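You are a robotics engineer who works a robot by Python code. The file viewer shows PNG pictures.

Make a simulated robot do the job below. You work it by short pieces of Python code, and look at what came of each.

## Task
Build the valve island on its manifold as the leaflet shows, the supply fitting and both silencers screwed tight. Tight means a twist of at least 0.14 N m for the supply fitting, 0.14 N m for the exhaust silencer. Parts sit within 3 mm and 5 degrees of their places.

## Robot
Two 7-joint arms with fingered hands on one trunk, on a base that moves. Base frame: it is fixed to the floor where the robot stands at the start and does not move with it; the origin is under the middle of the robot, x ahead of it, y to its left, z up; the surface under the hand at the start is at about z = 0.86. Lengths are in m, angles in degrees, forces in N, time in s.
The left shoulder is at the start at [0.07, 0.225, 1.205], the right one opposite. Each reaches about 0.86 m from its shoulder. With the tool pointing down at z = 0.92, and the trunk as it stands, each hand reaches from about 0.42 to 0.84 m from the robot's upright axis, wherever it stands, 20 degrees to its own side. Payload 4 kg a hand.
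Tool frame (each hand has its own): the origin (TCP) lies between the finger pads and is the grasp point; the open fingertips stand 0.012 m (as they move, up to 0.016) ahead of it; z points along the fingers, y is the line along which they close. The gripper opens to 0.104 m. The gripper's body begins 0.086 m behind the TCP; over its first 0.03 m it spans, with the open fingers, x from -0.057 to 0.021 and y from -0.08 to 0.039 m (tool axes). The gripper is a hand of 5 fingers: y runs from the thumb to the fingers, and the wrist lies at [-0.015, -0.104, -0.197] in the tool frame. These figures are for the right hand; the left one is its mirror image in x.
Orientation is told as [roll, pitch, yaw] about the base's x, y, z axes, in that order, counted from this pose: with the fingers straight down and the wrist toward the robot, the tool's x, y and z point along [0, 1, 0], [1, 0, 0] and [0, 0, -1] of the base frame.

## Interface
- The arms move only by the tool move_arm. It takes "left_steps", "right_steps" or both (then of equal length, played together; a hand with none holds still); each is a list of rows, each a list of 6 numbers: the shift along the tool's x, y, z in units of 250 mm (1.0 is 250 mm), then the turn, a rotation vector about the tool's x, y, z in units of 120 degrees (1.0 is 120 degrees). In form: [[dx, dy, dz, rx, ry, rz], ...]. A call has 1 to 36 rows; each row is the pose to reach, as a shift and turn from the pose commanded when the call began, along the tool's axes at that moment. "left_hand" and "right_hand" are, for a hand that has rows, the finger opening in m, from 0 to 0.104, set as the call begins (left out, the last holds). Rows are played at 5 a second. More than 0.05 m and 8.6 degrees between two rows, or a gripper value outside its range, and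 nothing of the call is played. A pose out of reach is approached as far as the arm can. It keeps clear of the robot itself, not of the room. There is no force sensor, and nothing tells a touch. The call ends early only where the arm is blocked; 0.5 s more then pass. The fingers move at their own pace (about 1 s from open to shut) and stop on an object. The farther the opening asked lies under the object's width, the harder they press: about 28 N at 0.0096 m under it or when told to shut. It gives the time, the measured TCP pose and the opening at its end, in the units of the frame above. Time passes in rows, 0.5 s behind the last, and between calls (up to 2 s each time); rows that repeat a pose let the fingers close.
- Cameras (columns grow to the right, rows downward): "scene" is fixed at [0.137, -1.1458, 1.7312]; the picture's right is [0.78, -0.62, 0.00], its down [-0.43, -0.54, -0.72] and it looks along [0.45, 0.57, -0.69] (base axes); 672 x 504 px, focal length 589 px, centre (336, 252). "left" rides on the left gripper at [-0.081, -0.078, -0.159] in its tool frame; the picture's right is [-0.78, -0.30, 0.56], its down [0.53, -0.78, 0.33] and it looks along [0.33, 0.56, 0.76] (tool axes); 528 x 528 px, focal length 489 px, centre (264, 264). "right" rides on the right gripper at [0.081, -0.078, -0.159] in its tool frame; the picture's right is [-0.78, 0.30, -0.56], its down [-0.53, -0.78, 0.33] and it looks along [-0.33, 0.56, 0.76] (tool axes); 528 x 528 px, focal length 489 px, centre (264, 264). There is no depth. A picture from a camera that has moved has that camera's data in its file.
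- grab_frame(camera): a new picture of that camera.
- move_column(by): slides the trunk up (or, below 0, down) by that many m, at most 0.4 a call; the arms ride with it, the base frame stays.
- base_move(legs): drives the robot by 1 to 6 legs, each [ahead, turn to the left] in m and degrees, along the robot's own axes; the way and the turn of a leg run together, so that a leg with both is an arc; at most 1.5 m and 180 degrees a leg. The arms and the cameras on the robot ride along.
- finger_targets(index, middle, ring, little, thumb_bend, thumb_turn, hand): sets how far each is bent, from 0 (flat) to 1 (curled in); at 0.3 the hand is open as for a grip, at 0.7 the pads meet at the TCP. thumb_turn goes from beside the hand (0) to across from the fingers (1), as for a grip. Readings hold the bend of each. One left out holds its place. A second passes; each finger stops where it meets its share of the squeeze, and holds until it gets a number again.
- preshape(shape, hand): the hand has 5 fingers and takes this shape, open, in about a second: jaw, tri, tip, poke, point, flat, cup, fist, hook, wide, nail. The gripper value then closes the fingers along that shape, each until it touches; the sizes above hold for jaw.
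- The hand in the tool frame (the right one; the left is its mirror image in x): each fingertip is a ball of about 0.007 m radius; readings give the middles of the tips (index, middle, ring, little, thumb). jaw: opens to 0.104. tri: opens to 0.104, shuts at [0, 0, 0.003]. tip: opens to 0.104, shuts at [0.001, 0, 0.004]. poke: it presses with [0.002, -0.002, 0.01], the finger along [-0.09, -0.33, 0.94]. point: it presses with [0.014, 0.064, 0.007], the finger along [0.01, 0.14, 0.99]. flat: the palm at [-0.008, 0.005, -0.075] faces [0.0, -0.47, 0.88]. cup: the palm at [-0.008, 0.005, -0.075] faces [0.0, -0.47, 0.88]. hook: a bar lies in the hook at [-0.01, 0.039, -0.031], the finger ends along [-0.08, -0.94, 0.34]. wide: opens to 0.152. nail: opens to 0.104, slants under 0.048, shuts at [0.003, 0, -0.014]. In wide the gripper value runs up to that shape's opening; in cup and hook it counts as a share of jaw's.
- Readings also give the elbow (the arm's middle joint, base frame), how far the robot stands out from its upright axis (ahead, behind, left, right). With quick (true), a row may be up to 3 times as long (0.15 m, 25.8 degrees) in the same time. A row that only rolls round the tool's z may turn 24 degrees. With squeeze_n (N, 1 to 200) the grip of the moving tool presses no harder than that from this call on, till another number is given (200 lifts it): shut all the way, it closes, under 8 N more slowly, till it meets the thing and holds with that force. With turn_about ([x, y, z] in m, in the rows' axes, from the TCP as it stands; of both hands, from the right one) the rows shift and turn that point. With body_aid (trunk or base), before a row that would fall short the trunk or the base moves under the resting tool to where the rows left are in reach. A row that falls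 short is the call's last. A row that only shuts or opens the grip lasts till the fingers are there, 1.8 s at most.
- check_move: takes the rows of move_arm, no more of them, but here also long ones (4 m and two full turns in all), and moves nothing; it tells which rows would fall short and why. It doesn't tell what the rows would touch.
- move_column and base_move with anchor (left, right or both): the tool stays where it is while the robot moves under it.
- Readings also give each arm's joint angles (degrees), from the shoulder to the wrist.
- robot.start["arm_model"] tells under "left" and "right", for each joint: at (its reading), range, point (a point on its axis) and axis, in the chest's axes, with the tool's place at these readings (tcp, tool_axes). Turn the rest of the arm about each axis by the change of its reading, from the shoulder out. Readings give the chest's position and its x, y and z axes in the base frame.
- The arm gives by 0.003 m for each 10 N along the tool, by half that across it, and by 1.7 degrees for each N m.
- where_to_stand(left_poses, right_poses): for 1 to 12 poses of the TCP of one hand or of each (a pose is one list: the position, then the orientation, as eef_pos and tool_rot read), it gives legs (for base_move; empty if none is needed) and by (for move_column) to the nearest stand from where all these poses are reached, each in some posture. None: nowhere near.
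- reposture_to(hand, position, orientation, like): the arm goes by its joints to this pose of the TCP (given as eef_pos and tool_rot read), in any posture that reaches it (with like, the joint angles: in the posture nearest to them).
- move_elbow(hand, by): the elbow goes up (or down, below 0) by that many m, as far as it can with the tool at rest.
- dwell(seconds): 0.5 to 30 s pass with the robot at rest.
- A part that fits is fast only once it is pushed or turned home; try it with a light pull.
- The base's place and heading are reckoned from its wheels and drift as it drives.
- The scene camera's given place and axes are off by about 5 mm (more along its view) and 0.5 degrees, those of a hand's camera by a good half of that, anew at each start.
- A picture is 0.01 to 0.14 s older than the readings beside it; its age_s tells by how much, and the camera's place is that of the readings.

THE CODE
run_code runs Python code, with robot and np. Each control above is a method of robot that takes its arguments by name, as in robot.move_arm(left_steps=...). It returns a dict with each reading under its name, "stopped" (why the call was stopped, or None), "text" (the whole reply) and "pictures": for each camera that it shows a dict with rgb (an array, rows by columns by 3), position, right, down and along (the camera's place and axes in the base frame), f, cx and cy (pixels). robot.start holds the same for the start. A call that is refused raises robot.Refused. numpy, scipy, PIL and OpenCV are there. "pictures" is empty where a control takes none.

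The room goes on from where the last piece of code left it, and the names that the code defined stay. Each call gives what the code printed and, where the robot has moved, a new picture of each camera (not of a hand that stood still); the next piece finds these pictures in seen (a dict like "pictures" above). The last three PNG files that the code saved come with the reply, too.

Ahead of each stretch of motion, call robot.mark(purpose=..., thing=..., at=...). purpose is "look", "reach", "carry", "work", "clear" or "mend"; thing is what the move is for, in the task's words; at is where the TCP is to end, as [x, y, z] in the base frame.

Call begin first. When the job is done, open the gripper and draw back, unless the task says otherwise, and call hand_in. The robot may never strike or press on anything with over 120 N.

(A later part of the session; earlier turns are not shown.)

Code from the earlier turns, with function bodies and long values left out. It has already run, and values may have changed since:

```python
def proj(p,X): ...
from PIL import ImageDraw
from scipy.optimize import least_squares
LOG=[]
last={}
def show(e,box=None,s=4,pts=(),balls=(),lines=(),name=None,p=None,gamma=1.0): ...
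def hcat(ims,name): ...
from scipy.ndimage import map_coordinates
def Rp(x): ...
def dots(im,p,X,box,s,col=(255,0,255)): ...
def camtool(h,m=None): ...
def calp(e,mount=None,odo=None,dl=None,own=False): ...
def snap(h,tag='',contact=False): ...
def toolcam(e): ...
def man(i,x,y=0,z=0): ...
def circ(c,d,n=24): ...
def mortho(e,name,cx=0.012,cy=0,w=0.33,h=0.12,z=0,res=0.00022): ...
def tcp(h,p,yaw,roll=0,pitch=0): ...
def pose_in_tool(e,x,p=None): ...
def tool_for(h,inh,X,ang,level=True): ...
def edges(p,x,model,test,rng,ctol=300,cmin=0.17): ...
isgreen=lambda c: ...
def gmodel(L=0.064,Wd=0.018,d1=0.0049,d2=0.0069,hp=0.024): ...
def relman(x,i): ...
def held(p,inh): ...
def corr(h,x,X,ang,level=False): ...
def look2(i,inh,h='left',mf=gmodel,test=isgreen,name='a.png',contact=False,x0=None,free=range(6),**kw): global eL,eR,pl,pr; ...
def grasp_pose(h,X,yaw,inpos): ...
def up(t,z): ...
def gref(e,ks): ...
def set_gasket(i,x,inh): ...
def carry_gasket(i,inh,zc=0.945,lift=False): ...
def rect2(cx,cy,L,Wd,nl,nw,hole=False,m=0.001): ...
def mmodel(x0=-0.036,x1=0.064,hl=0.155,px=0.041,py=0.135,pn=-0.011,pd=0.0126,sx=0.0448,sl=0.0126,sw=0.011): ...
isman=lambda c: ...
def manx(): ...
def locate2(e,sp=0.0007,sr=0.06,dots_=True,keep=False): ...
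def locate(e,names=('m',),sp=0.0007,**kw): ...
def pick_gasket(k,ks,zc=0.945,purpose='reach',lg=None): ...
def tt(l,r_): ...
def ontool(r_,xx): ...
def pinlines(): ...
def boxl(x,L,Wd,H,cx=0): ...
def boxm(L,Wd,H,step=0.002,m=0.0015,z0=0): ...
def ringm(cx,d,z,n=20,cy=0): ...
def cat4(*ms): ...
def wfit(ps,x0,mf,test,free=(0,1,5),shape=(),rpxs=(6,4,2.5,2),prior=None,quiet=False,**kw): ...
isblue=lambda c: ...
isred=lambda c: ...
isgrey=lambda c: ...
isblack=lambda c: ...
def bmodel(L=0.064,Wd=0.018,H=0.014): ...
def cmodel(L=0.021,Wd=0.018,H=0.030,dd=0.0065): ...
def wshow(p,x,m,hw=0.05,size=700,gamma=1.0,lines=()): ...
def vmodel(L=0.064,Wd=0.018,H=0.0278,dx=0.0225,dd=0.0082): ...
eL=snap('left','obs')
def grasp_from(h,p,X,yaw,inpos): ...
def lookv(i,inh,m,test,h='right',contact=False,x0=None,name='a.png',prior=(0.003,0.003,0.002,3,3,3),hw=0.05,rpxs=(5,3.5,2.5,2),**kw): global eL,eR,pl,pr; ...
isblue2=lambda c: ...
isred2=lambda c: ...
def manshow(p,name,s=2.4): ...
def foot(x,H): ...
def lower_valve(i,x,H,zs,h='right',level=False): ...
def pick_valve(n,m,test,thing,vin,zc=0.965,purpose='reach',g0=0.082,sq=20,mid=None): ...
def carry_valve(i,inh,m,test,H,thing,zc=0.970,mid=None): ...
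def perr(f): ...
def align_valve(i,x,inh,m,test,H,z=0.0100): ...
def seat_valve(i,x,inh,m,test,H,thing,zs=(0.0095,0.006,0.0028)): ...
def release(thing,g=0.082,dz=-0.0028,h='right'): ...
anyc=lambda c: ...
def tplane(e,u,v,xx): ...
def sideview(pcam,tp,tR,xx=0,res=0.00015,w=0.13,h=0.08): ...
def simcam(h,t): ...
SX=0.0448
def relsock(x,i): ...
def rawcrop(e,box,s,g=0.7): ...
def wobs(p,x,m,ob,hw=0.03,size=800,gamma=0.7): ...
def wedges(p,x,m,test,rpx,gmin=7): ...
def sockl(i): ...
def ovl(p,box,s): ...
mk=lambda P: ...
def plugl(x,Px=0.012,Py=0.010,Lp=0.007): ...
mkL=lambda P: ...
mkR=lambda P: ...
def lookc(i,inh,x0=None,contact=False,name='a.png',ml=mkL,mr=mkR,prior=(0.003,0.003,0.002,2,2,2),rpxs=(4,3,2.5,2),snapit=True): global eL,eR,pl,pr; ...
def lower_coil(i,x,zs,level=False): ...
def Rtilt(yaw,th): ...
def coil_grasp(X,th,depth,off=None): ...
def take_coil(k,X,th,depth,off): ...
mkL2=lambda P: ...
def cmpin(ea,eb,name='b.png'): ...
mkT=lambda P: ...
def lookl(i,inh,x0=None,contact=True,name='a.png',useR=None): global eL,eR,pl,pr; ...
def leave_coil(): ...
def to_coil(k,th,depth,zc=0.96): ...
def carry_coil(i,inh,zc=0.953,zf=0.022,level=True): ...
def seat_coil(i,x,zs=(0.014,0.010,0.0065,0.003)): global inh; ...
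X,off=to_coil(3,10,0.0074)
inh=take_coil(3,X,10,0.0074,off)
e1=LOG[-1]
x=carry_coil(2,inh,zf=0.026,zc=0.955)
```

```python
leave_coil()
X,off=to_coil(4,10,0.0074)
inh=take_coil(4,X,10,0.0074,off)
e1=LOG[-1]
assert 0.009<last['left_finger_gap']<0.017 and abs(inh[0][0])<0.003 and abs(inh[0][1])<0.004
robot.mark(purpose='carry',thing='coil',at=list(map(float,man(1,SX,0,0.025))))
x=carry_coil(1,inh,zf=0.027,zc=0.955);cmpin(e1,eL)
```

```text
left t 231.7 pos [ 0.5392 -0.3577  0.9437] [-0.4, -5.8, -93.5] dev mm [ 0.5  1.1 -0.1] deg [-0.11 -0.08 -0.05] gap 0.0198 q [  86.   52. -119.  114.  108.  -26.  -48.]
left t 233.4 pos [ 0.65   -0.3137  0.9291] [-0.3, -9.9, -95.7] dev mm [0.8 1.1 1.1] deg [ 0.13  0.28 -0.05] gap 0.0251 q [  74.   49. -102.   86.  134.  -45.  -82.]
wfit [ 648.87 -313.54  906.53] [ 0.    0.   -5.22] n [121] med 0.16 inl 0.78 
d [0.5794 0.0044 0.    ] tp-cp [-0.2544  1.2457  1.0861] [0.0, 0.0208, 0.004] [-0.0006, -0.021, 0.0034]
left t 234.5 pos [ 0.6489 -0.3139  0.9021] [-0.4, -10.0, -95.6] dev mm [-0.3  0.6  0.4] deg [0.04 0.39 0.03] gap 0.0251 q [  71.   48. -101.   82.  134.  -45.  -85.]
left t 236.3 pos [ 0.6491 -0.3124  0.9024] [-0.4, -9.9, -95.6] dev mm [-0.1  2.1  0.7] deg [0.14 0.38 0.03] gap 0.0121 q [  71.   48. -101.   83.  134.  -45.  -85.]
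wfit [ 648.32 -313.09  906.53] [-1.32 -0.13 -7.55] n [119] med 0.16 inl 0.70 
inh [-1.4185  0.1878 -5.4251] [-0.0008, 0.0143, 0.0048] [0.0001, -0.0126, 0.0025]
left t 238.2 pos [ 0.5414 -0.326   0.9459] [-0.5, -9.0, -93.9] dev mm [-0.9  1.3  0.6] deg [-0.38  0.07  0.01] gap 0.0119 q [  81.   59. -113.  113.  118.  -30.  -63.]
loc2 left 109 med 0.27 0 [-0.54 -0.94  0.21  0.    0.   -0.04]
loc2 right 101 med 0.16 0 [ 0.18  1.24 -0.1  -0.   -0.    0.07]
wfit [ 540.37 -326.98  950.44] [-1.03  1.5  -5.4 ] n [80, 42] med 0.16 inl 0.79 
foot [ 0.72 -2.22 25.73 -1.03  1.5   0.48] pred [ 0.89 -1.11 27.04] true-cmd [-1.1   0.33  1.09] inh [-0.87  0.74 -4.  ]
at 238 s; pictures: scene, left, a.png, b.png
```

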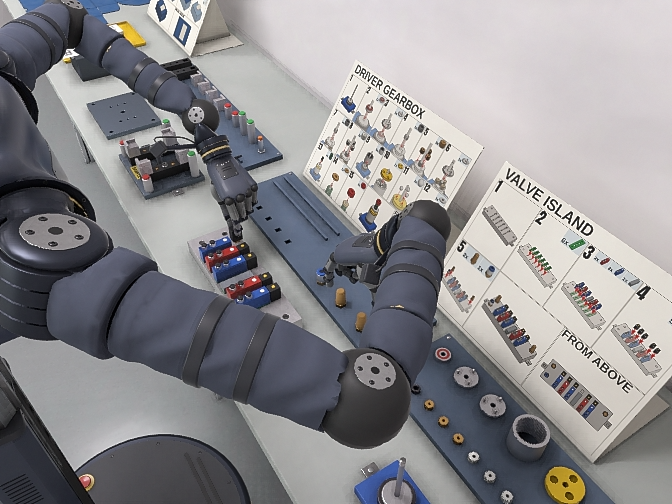

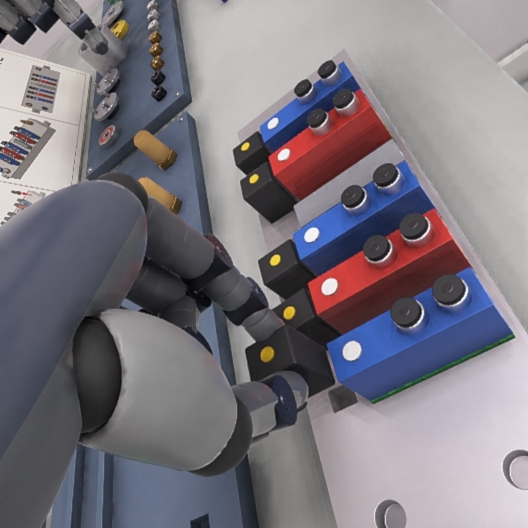

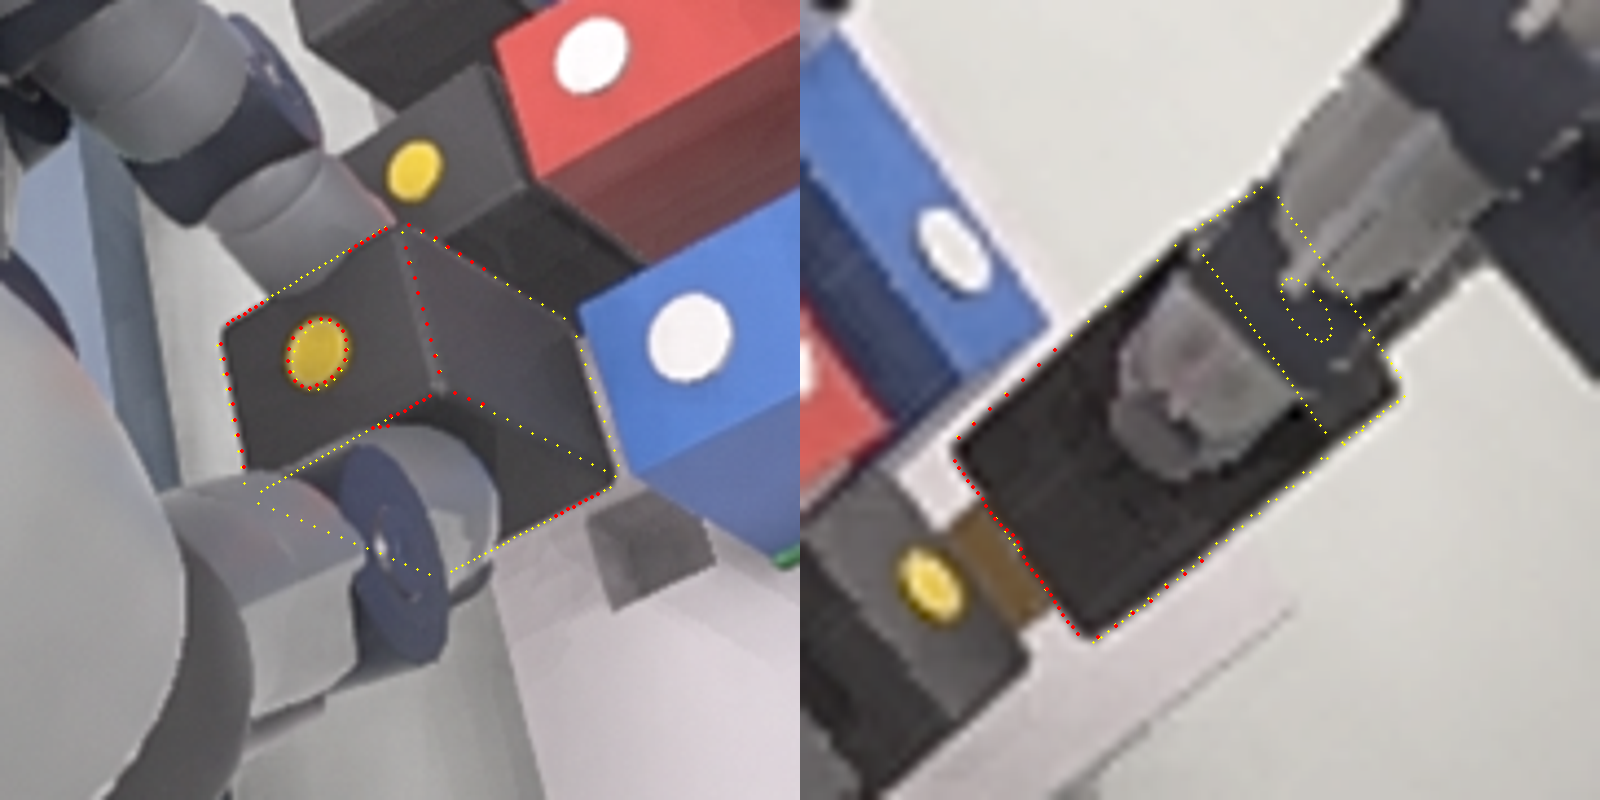

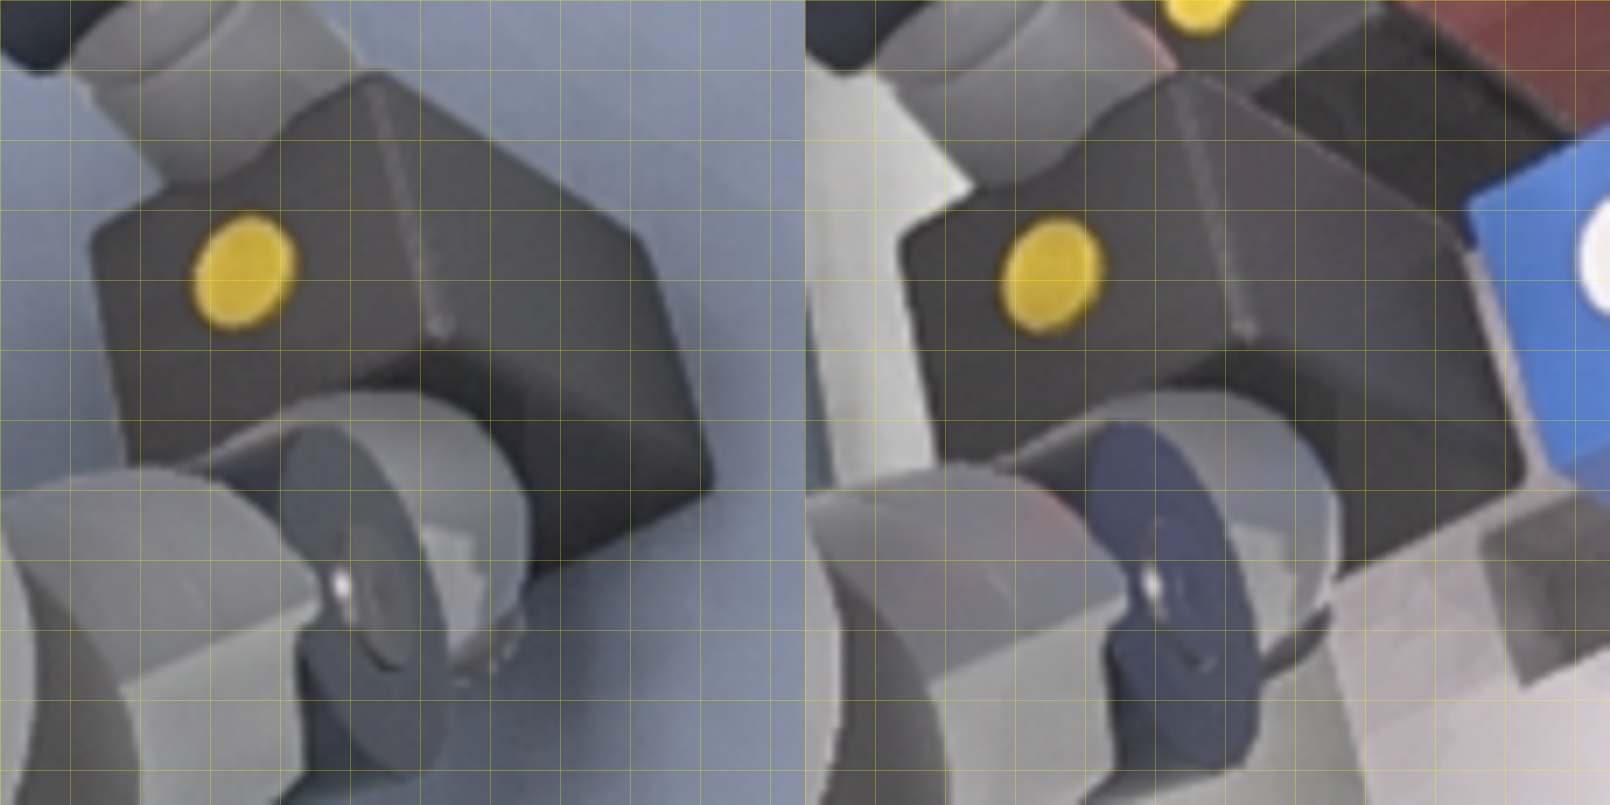

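```python
print(seat_coil(1,x,zs=(0.021,0.015,0.010,0.0065,0.003)))
```

```text
left t 239.4 pos [ 0.5416 -0.324   0.923 ] [-0.4, -8.9, -94.5] dev mm [-0.2  1.   0.5] deg [-0.28 -0.03 -0.09] gap 0.0122 q [  76.   58. -112.  110.  119.  -30.  -67.]
loc2 left 107 med 0.31 0 [-0.37 -1.02  0.23 -0.05  0.02 -0.02]
loc2 right 103 med 0.17 0 [-0.05  0.89  0.05  0.02  0.    0.15]
wfit [ 539.74 -324.92  927.44] [-1.2   2.43 -4.04] n [76] med 0.17 inl 0.75 
foot [-0.58 -0.35  2.75 -1.2   2.43  1.85] pred [ 0.68 -0.11  2.73 -1.07  1.39 -0.07] true-cmd [-0.5   0.18  0.83] inh [-1.62  0.85 -3.98]
foot by hand [ 0.68 -0.11  2.73 -1.07  1.39 -0.07]
left t 240.9 pos [ 0.5412 -0.3247  0.922 ] [-0.7, -8.8, -94.4] dev mm [-0.6  0.3 -1.5] deg [-0.16  0.26 -0.04] gap 0.0119 q [  76.   58. -112.  110.  118.  -30.  -66.]
loc2 left 98 med 0.53 0 [-0.72 -0.89 -0.45 -0.04  0.02 -0.04]
loc2 right 103 med 0.14 0 [ 0.7   0.91 -0.09 -0.01 -0.    0.03]
wfit [ 539.21 -325.15  925.16] [-0.21  2.62 -4.05] n [74] med 0.23 inl 0.73 
foot [-1.2  -0.12  0.48 -0.21  2.62  1.84] pred [ 0.3  -0.38  0.46 -0.95  1.61 -0.06] true-cmd [-0.81 -0.12 -2.42] inh [-1.85  0.8  -3.98]
foot by hand [ 0.3  -0.38  0.46 -0.95  1.61 -0.06]
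True
at 241 s; pictures: scene, left, c.png, a.png, b.png
```

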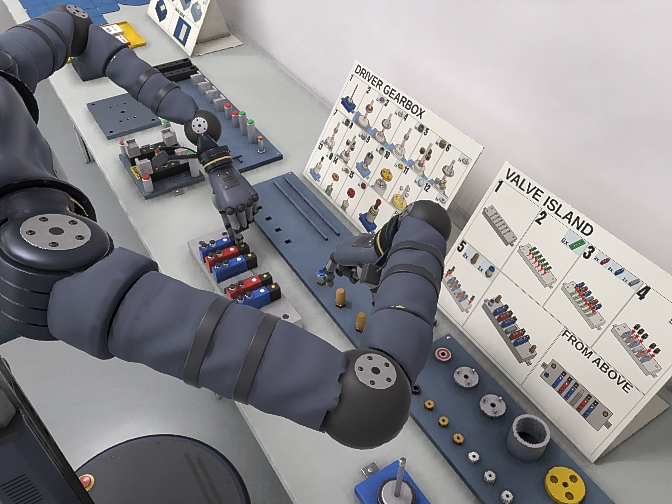

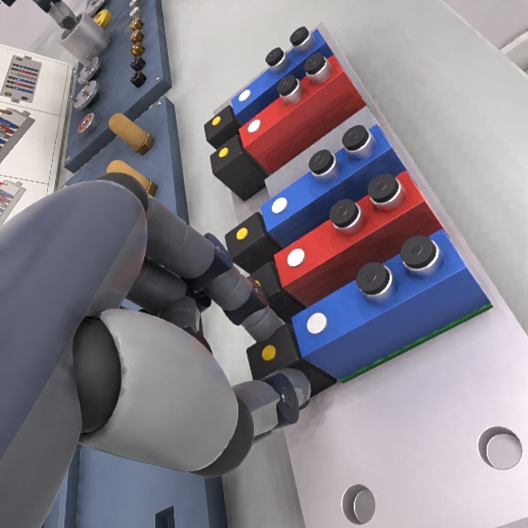

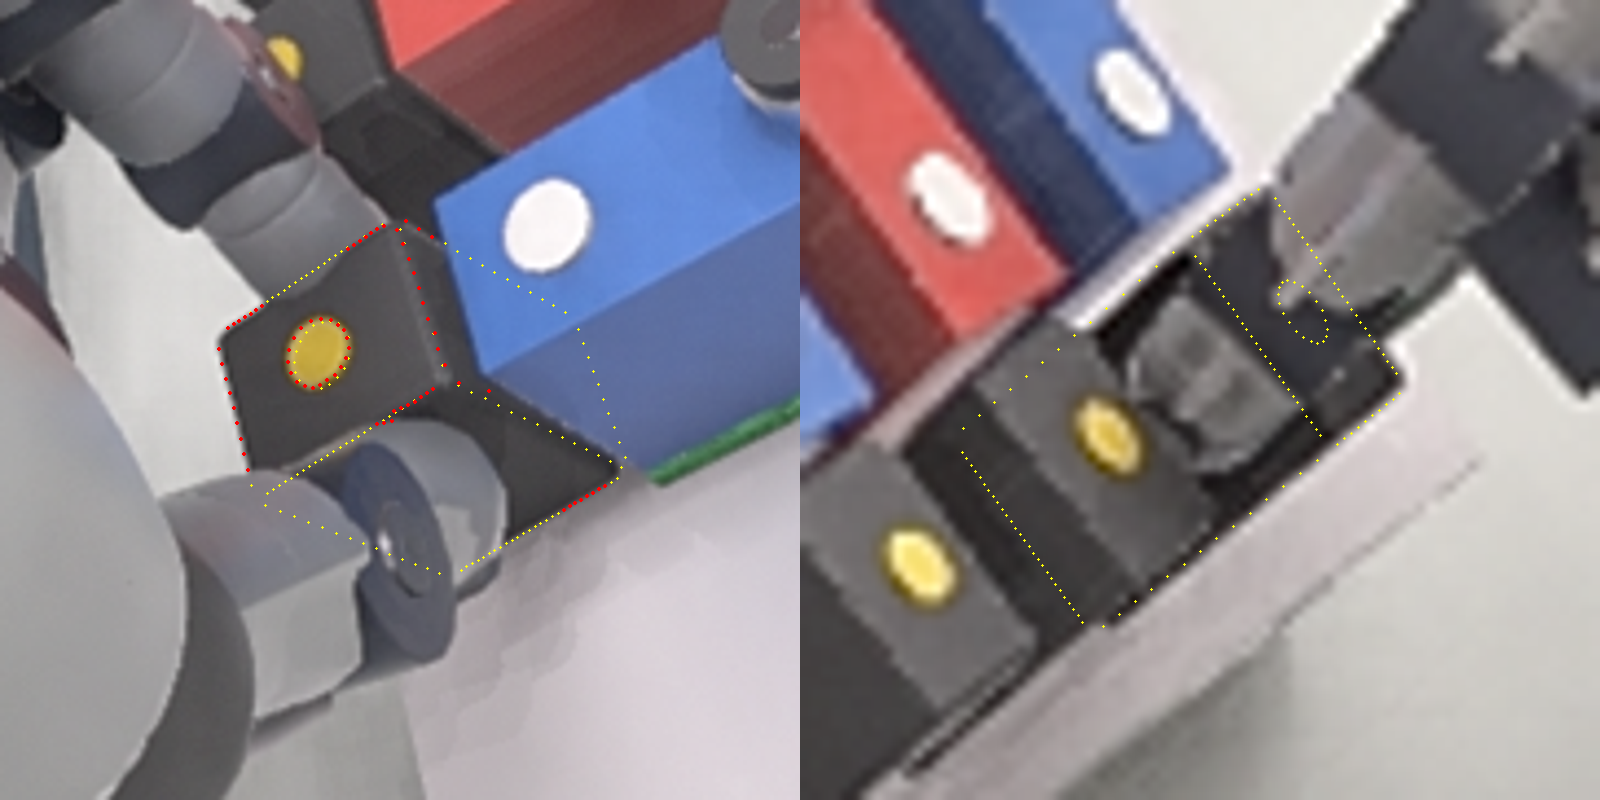

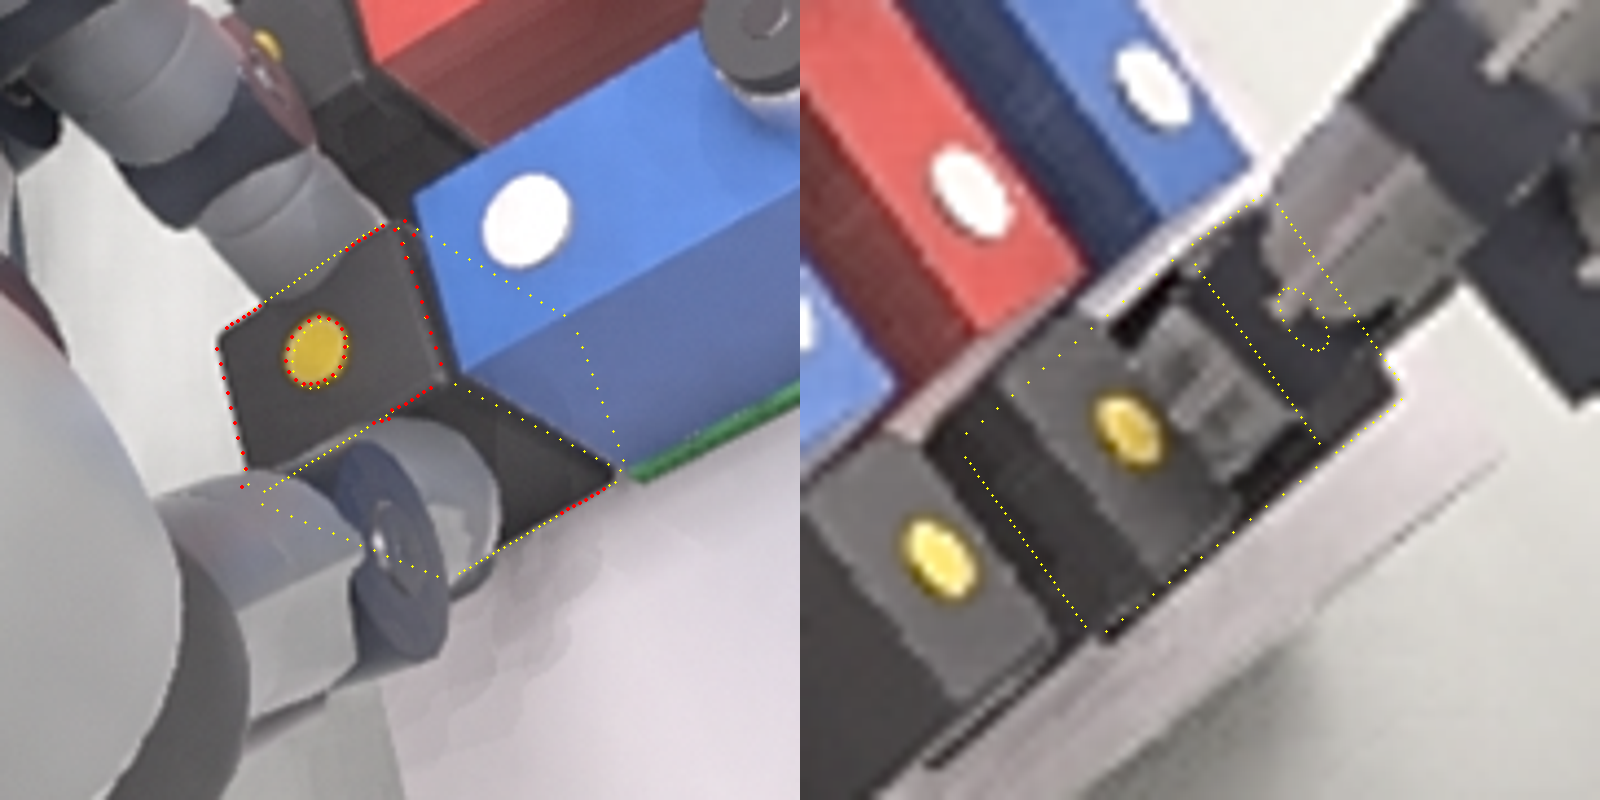

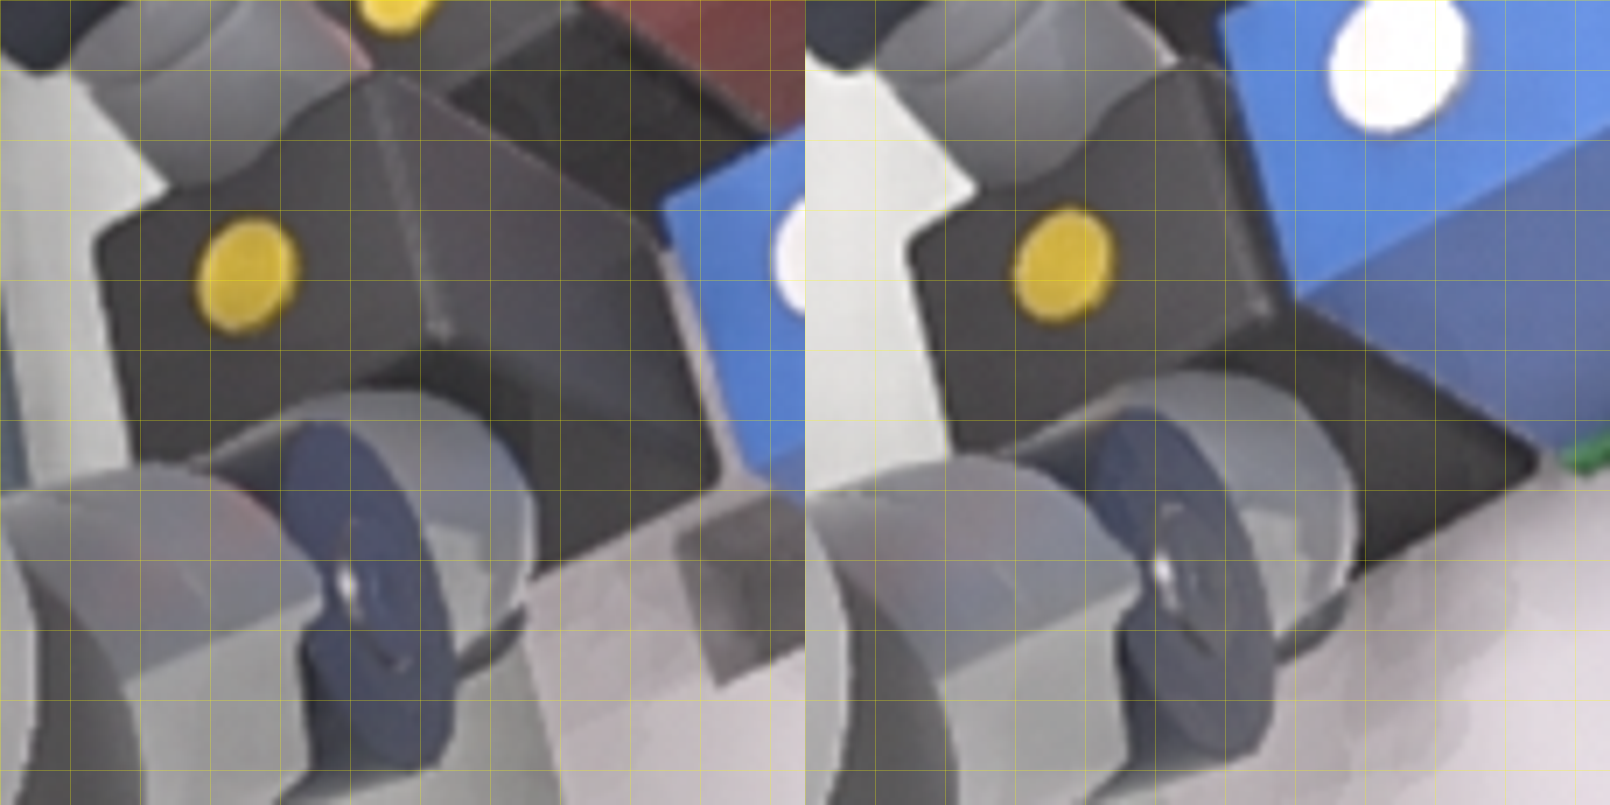

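```python
F0={'sup':np.array([0.627,-0.497,0.89]),'s1':np.array([0.620,-0.566,0.893]),'s2':np.array([0.613,-0.632,0.893])}
tags={e['tag']:e['i'] for e in LOG};print(tags)
def fcrop(p,X,hw=0.03,size=500,gamma=0.8,lines=()):
    u=proj(p,X);h=int(hw*p['f']/((X-p['position'])@p['along']));b=(int(u[0])-h,int(u[1])-h,int(u[0])+h,int(u[1])+h)
    return show(p,b,size/2/h,p=p,gamma=gamma,lines=lines),b,size/2/h
ids=[70,tags['C5 above'],tags['G5 closed'],tags['after K5']]
hcat([fcrop(calp(LOG[i]),F0['sup'])[0] for i in ids[:3]],'a.png')
hcat([fcrop(calp(LOG[i]),F0['s1'])[0] for i in (70,tags['C5 above'],tags['after K5'])],'b.png')
hcat([fcrop(calp(LOG[i]),F0['s2'])[0] for i in (70,71,tags['after K5'])],'c.png')
```

```text
{'start': 2, 'base': 4, 'way': 6, 'aboveG1': 7, 'standby': 8, 'G1 around': 9, 'G1 closed': 10, 'G1 closed2': 11, 'S1 hover': 13, 'S1': 122, 'G2 closed': 24, 'S2': 115, '': 56, 'G3 closed': 32, 'S3': 108, 'G4 closed': 39, 'S4': 101, 'G5 closed': 46, 'S5': 94, 'nail': 54, 'G6 near': 55, 'G6 down': 60, 'G6 closed': 61, 'G6 reopen': 59, 'G6 lifted': 62, 'S6': 128, 'obs': 124, 'above b3': 70, 'b3 closed': 71, 'r2 closed': 82, 'k closed': 95, 'b2 closed': 102, 'r1 closed': 109, 'b1 closed': 116, 'before coils': 123, 'C5 above': 125, 'C5 closed': 126, 'K6': 134, 'C1 above': 135, 'C1 closed': 136, 'C1 lifted': 137, 'K5': 145, 'C2 above': 146, 'after K5': 147, 'C2 closed': 148, 'K3': 154, 'C3 above': 155, 'C3 closed': 156, 'K2': 162, 'C4 above': 163, 'C4 closed': 164, 'K1': 170}
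at 241 s; pictures: a.png, b.png, c.png
```

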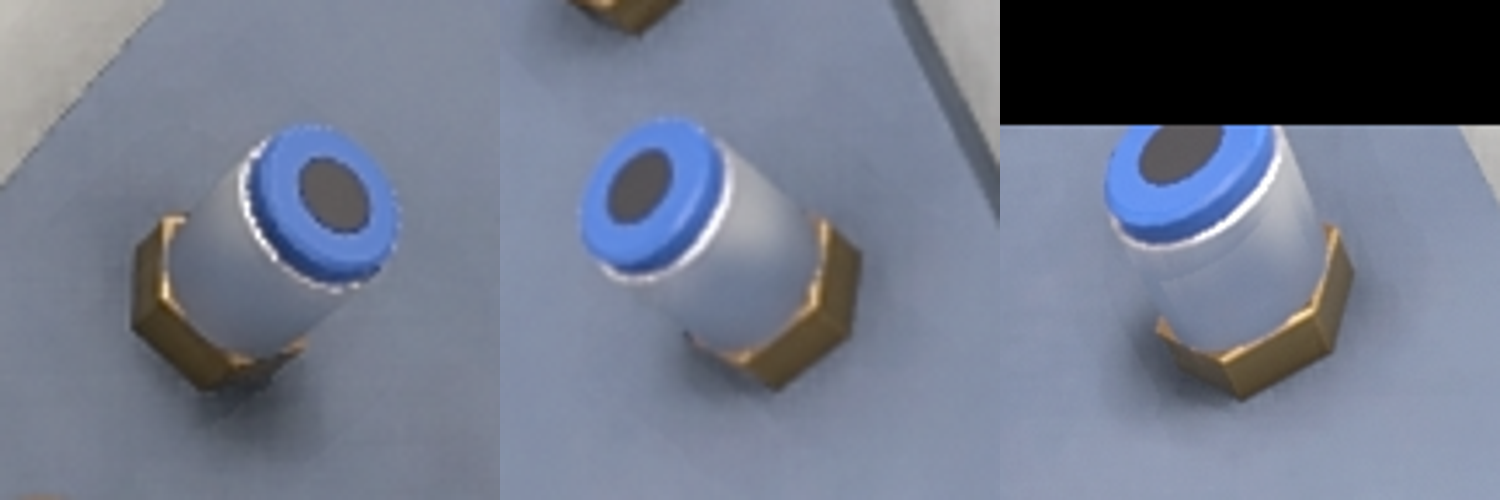

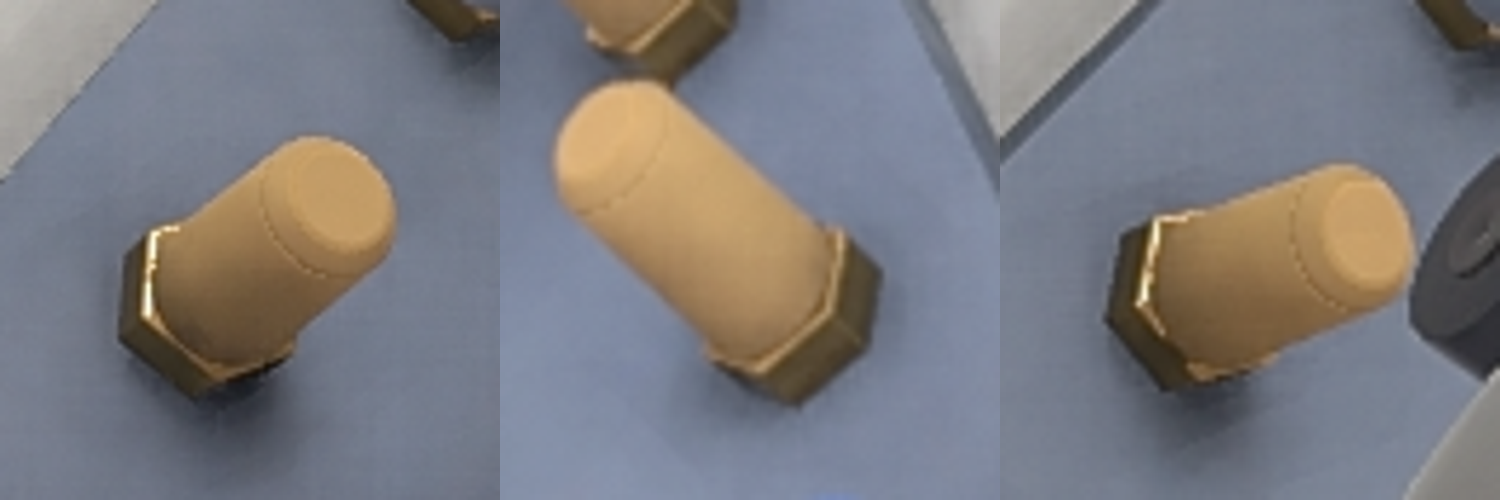

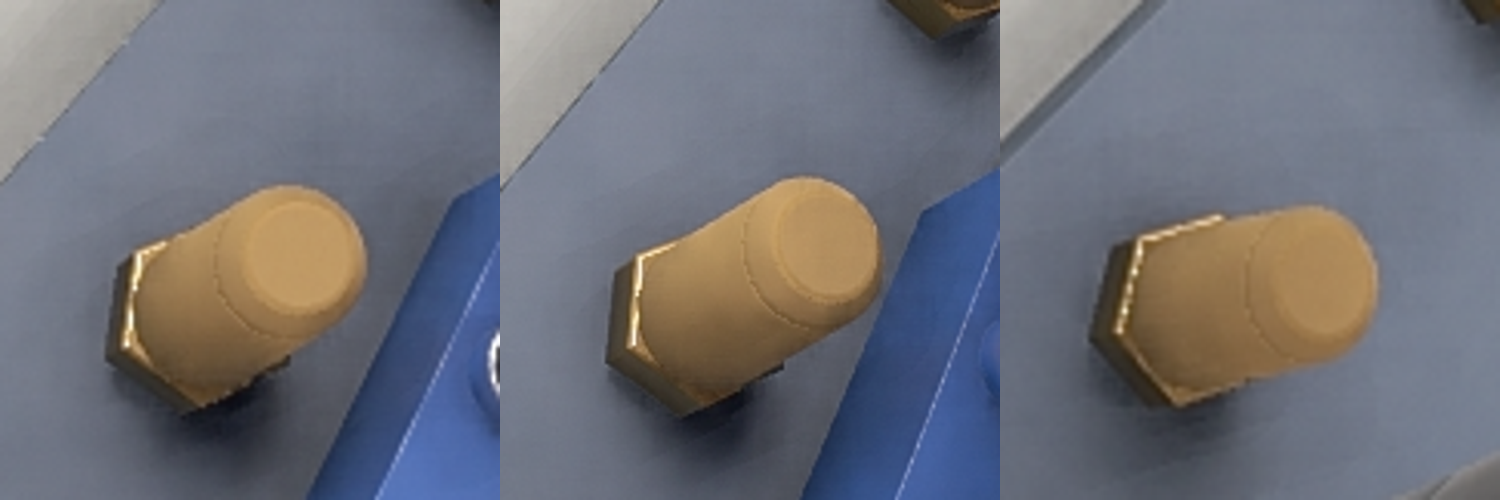

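```python
def fprof(kind,sh):
    # (r,z) profile of the round part, from the hexagon's top upward
    if kind=='sil': a,hh,r0,r1,z1,r2,z2=sh;return a,hh,[(r0,hh),(r1,z1),(r2,z2)]
    a,hh,r0,z1,r2,z2,r3=sh;return a,hh,[(r0,hh),(r0,z1),(r2,z1),(r2,z2),(r3,z2+0.0003)]
def fmodel(kind,sh,az):
    a,hh,pf=fprof(kind,sh);P=[];T=[];K=[]
    rc=a/np.sqrt(3);Vx=[np.array([rc*np.cos(t),rc*np.sin(t),0]) for t in np.radians(np.arange(7)*60)]
    for k in range(6):
        for z,kk in ((0,0),(hh,1)):
            for t in np.linspace(0.15,0.85,6): P.append(Vx[k]+(Vx[k+1]-Vx[k])*t+[0,0,z]);T.append((Vx[k+1]-Vx[k])/rc);K.append(kk)
        for t in (0.3,0.5,0.7): P.append(Vx[k]+[0,0,hh*t]);T.append([0,0,1.]);K.append(2)
    for j,s_ in enumerate(az):
        (r0,z0),(r1,z1)=pf[0],pf[1]
        for t in np.linspace(0.08,0.95,16):
            r=r0+(r1-r0)*t;P.append([r*np.cos(s_),r*np.sin(s_),z0+(z1-z0)*t]);d=np.array([(r1-r0)*np.cos(s_),(r1-r0)*np.sin(s_),z1-z0]);T.append(d/np.linalg.norm(d));K.append(3)
    for j,(r,z) in enumerate(pf):
        for t in np.arange(36)*np.pi/18: P.append([r*np.cos(t),r*np.sin(t),z]);T.append([-np.sin(t),np.cos(t),0]);K.append(4+j)
    return np.array(P,float),np.array(T,float),np.array(K)
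def finside(kind,sh,Q,m=0.0003):
    a,hh,pf=fprof(kind,sh);r=np.hypot(Q[...,0],Q[...,1]);z=Q[...,2]
    hx=np.max([np.abs(Q[...,0]*np.cos(t)+Q[...,1]*np.sin(t)) for t in np.radians([30,90,150])],0)
    zs=[q[1]+1e-6*i for i,q in enumerate(pf)];rs=[q[0] for q in pf]
    return ((hx<a/2-m)&(z>m*0.3)&(z<hh-m))|((z>=hh-m)&(z<zs[-1]-m)&(r<np.interp(z,zs,rs)-m))
def fvis(p,x,kind,sh):
    c=Rp(x).T@(p['position']-x[:3]);a,hh,pf=fprof(kind,sh);cc=c-[0,0,0.02];ph=np.arctan2(cc[1],cc[0])
    sl=(pf[0][0]-pf[1][0])/(pf[1][1]-pf[0][1]);dl=np.arccos(np.clip((pf[0][0]-sl*(c[2]-hh))/np.hypot(*c[:2]),-1,1));az=(ph+dl,ph-dl)
    P,T,K=fmodel(kind,sh,az);d=c-P;d/=np.linalg.norm(d,axis=1)[:,None]
    Q=P[:,None]+d[:,None]*np.arange(0.0008,0.05,0.0008)[None,:,None];vis=~finside(kind,sh,Q,0.00012).any(1)
    facing=(P[:,:2]*d[:,:2]).sum(1)/np.hypot(*P[:,:2].T)/np.hypot(*d[:,:2].T)
    if kind=='sil': vis&=~((K==4)|((K==5)&(facing>-0.1))|((K==6)&(facing>-0.6)))
    else: vis&=~((K==4)|(K==5)|((K==6)&(facing<0.3))|((K==7)&(facing>-0.1)))
    vis&=~((K==1)&(facing>0.35))
    vis&=~((K==2)&(np.abs(facing)>0.55))
    if 'fmask' in p: vis&=p['fmask'](P,K,x)
    return az,vis
def fsearch(p,X,Tw,rpx,gmin):
    u=proj(p,X);tg=proj(p,X+1e-4*Tw)-u;tg/=np.linalg.norm(tg,axis=1)[:,None];nn=np.c_[tg[:,1],-tg[:,0]]
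    t=np.arange(-rpx-2,rpx+2.01,0.25);im=p['rgb'].astype(float);c=0
    for o in (-0.7,0,0.7):
        U=u[:,None]+t[None,:,None]*nn[:,None]+o*tg[:,None]-0.5
        c=c+np.stack([map_coordinates(im[...,k],[U[...,1],U[...,0]],order=1,cval=-9999) for k in range(3)],-1)/3
    ok=c.min((1,2))>-1;g=np.linalg.norm(c[:,6:]-c[:,:-6],axis=-1)/1.5;tc=t[3:-3];idx=[];E=[]
    for k in np.where(ok)[0]:
        best=None
        for j in range(5,len(tc)-5):
            if g[k,j]>=gmin and g[k,j]>=g[k,j-1] and g[k,j]>g[k,j+1]:
                sc=np.sqrt(g[k,j])*np.exp(-0.5*(tc[j]/rpx)**2*1.5)
                if best is None or sc>best[0]: best=(sc,j)
        if best:
            j=best[1];w_=np.clip(g[k,j-4:j+5]-0.6*g[k,j],0,None);idx.append(k);E.append(u[k]+nn[k]*(w_@tc[j-4:j+5])/w_.sum())
    return np.array(idx,int),np.array(E).reshape(-1,2)
def ffit(ps,x0,kind,sh,free=(0,1,5),fitsh=False,rpxs=(6,4,2.5,2),prior=None,gmin=6,quiet=False,shift=0):
    x=np.array(x0,float);sh=np.array(sh,float);free=list(free);sc=np.array([1e-3]*3+[1.]*3);nf=len(free);sh0=sh.copy();dv=np.zeros((len(ps),2))
    for rpx in rpxs:
        ob=[]
        for p,d_ in zip(ps,dv):
            q=dict(p);q['cx']=p['cx']+d_[0];q['cy']=p['cy']+d_[1]
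            az,vis=fvis(p,x,kind,sh);P,T,K=fmodel(kind,sh,az);ii=np.where(vis)[0];R=Rp(x);j,E=fsearch(q,P[ii]@R.T+x[:3],T[ii]@R.T,rpx,gmin);ob.append((az,ii[j],E))
        def res(v):
            y=x.copy();y[free]=v[:nf]*sc[free];s_=v[nf:nf+7]*1e-3 if fitsh else sh;R=Rp(y);o=[];D=v[-2*len(ps):].reshape(-1,2) if shift else dv
            for p,(az,ii,E),d_ in zip(ps,ob,D):
                if len(ii)==0: continue
                P,T,K=fmodel(kind,s_,az);X=P[ii]@R.T+y[:3];u=proj(p,X);tg=proj(p,X+1e-4*T[ii]@R.T)-u;tg/=np.linalg.norm(tg,axis=1)[:,None];u=u+d_
                o.append((E-u)[:,0]*tg[:,1]-(E-u)[:,1]*tg[:,0])
            fs=0.4 if rpx<3 else 1.2;d=np.concatenate(o);res.d=d;d=np.sign(d)*fs*np.sqrt(np.log1p((d/fs)**2))
            if prior is not None: d=np.r_[d,0.6*((y-np.array(x0))/np.array(prior))[free]]
            if fitsh: d=np.r_[d,0.1*(s_-sh0)*1e3]
            if shift: d=np.r_[d,0.6*D.ravel()/shift]
            return d
        v=least_squares(res,np.r_[x[free]/sc[free],sh*1e3 if fitsh else [],dv.ravel() if shift else []]).x;res(v);x[free]=v[:nf]*sc[free]
        if fitsh: sh=v[nf:nf+7]*1e-3
        if shift: dv=v[-2*len(ps):].reshape(-1,2)
    ffit.ob=ob;ffit.dv=dv
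    if not quiet: print('ffit',np.round(x[:3]*1e3,2),np.round(x[3:],2),'n',[len(o[1]) for o in ob],'med %.2f inl %.2f'%(np.median(np.abs(res.d)),(np.abs(res.d)<0.5).mean()),np.round(sh*1e3,2) if fitsh else '',np.round(dv,1).tolist() if shift else '')
    return (x,sh) if fitsh else x
def fshow(p,x,kind,sh,ob=None,hw=0.03,size=500,lines=(),gamma=0.8):
    im,b,s_=fcrop(p,x[:3]+[0,0,0.014],hw,size,gamma,lines);az,vis=fvis(p,x,kind,sh);P,T,K=fmodel(kind,sh,az);dots(im,p,P[vis]@Rp(x).T+x[:3],b,s_,(255,255,0));d=ImageDraw.Draw(im)
    if ob is not None:
        for E in ob[2]:
            a,c=(E[0]-b[0])*s_,(E[1]-b[1])*s_;d.ellipse([a-1.2,c-1.2,a+1.2,c+1.2],fill=(255,0,0))
    return im
PS={i:locate(LOG[i]) for i in (70,125,126,147,124,163,164)}
SH={'sil':np.array([22,6,10,8.7,33,6.5,37])*1e-3,'sup':np.array([21,6,10.2,26,9.6,29,5])*1e-3}
FX={}
for k,kind,ids in (('sup','sup',(70,125,126,163,164)),('s1','sil',(70,125,147,163,164)),('s2','sil',(70,147,124,125))):
    x0=np.r_[F0[k][:2],0.8772,0,0,-5.8];ps=[PS[i] for i in ids]
    hcat([fshow(p_,x0,kind,SH[kind]) for p_ in ps[:3]],{'sup':'a.png','s1':'b.png','s2':'c.png'}[k])
```

```text
loc2 right 56 med 0.09 0 [ 0.86  0.29  0.28 -0.    0.   -0.04]
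loc2 left 104 med 0.29 0 [-0.56 -0.45 -0.92  0.05 -0.02 -0.03]
loc2 left 92 med 0.21 0 [-0.21  0.24 -0.49  0.01 -0.01  0.01]
loc2 right 172 med 0.11 0 [ 0.27  0.62  0.36  0.04 -0.    0.04]
loc2 right 202 med 0.09 0 [ 0.46  1.35  0.37  0.05 -0.02  0.04]
loc2 left 54 med 0.37 0 [-0.3   0.31  0.47 -0.02  0.01 -0.06]
loc2 left 53 med 0.40 0 [-0.12  0.33  0.24  0.    0.    0.  ]
at 241 s; pictures: a.png, b.png, c.png
```

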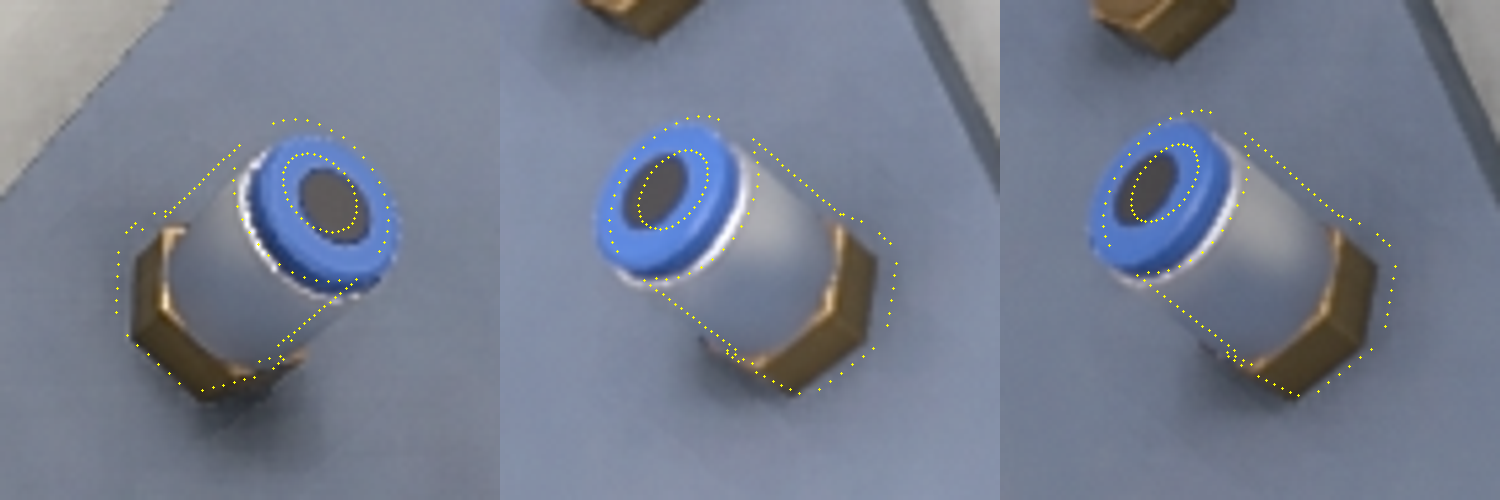

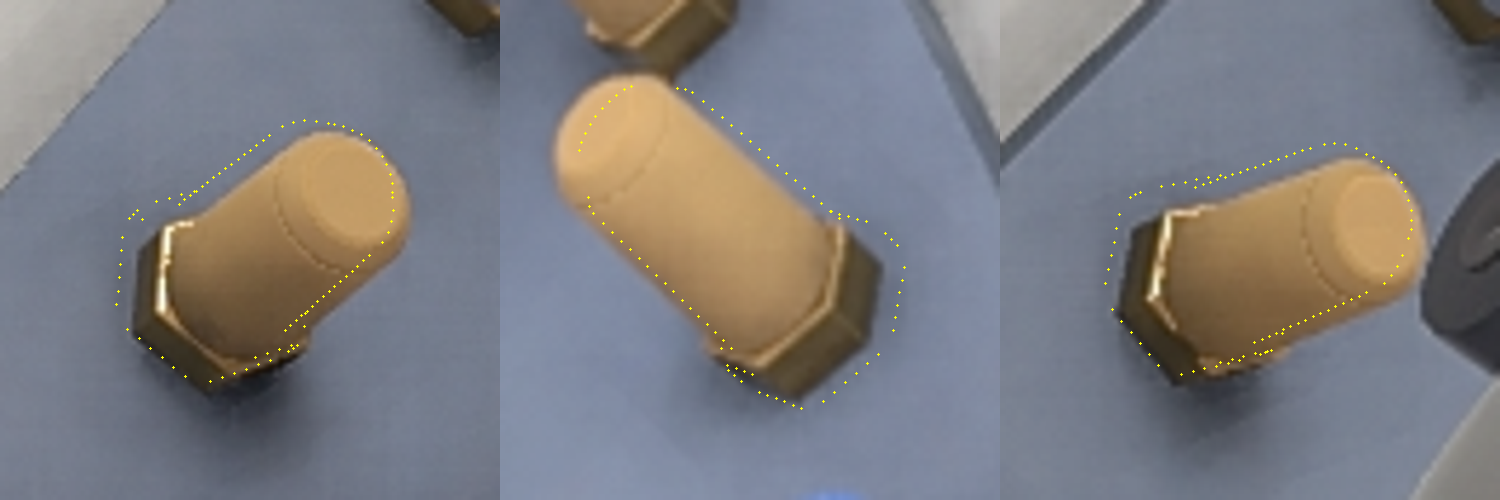

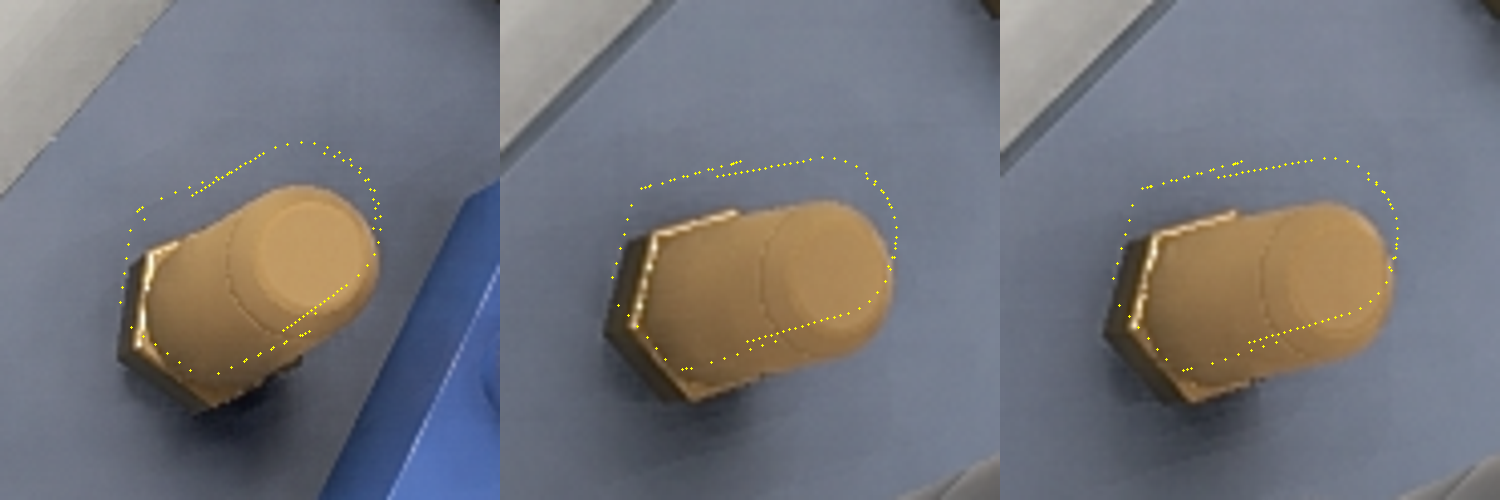

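```python
ini={'sup':(0.6288,-0.4975),'s1':(0.6222,-0.5665),'s2':(0.6155,-0.636)}
SHs={}
for k,kind,ids in (('sup','sup',(70,125,126,163,164)),('s1','sil',(70,125,147,163,164)),('s2','sil',(70,147,124,125))):
    x0=np.r_[ini[k],0.8772,0,0,-5.8];ps=[PS[i] for i in ids]
    x_=ffit(ps,x0,kind,SH[kind],free=(0,1),rpxs=(6,4,3))
    x_,sh_=ffit(ps,x_,kind,SH[kind],free=(0,1,2,5),fitsh=True,rpxs=(4,3,2.5,2,2),shift=0.7);FX[k]=x_;SHs[k]=sh_
    hcat([fshow(p_,x_,kind,sh_,o) for p_,o in list(zip(ps,ffit.ob))[:3]],{'sup':'a.png','s1':'b.png','s2':'c.png'}[k])
```

```text
ffit [ 629.16 -498.49  877.2 ] [ 0.   0.  -5.8] n [130, 126, 128, 130, 131] med 0.44 inl 0.55  
ffit [ 629.03 -497.99  877.12] [ 0.    0.   -6.57] n [127, 125, 126, 128, 127] med 0.12 inl 0.91 [19.88  8.4  10.01 26.09  9.14 29.72  4.81] [[0.1, -0.0], [0.1, -0.3], [-0.0, 0.3], [-0.2, -0.3], [0.0, 0.3]]
ffit [ 621.8 -567.2  877.2] [ 0.   0.  -5.8] n [88, 82, 88, 81, 78] med 0.88 inl 0.29  
ffit [ 621.67 -567.61  877.28] [ 0.    0.   -5.87] n [92, 79, 89, 78, 79] med 0.10 inl 0.93 [19.84  7.34  9.57  8.47 35.88  6.34 38.88] [[0.2, 0.2], [0.1, 0.0], [0.1, 0.0], [-0.0, -0.4], [-0.0, 0.3]]
ffit [ 615.25 -636.3   877.2 ] [ 0.   0.  -5.8] n [100, 99, 98, 77] med 0.72 inl 0.36  
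ffit [ 614.5  -637.29  877.34] [ 0.    0.   -5.24] n [98, 93, 94, 78] med 0.12 inl 0.92 [19.83  7.89  9.52  8.43 35.87  7.51 37.95] [[0.2, 0.3], [0.1, 0.0], [-0.0, 0.2], [0.1, -0.1]]
at 241 s; pictures: a.png, b.png, c.png
```

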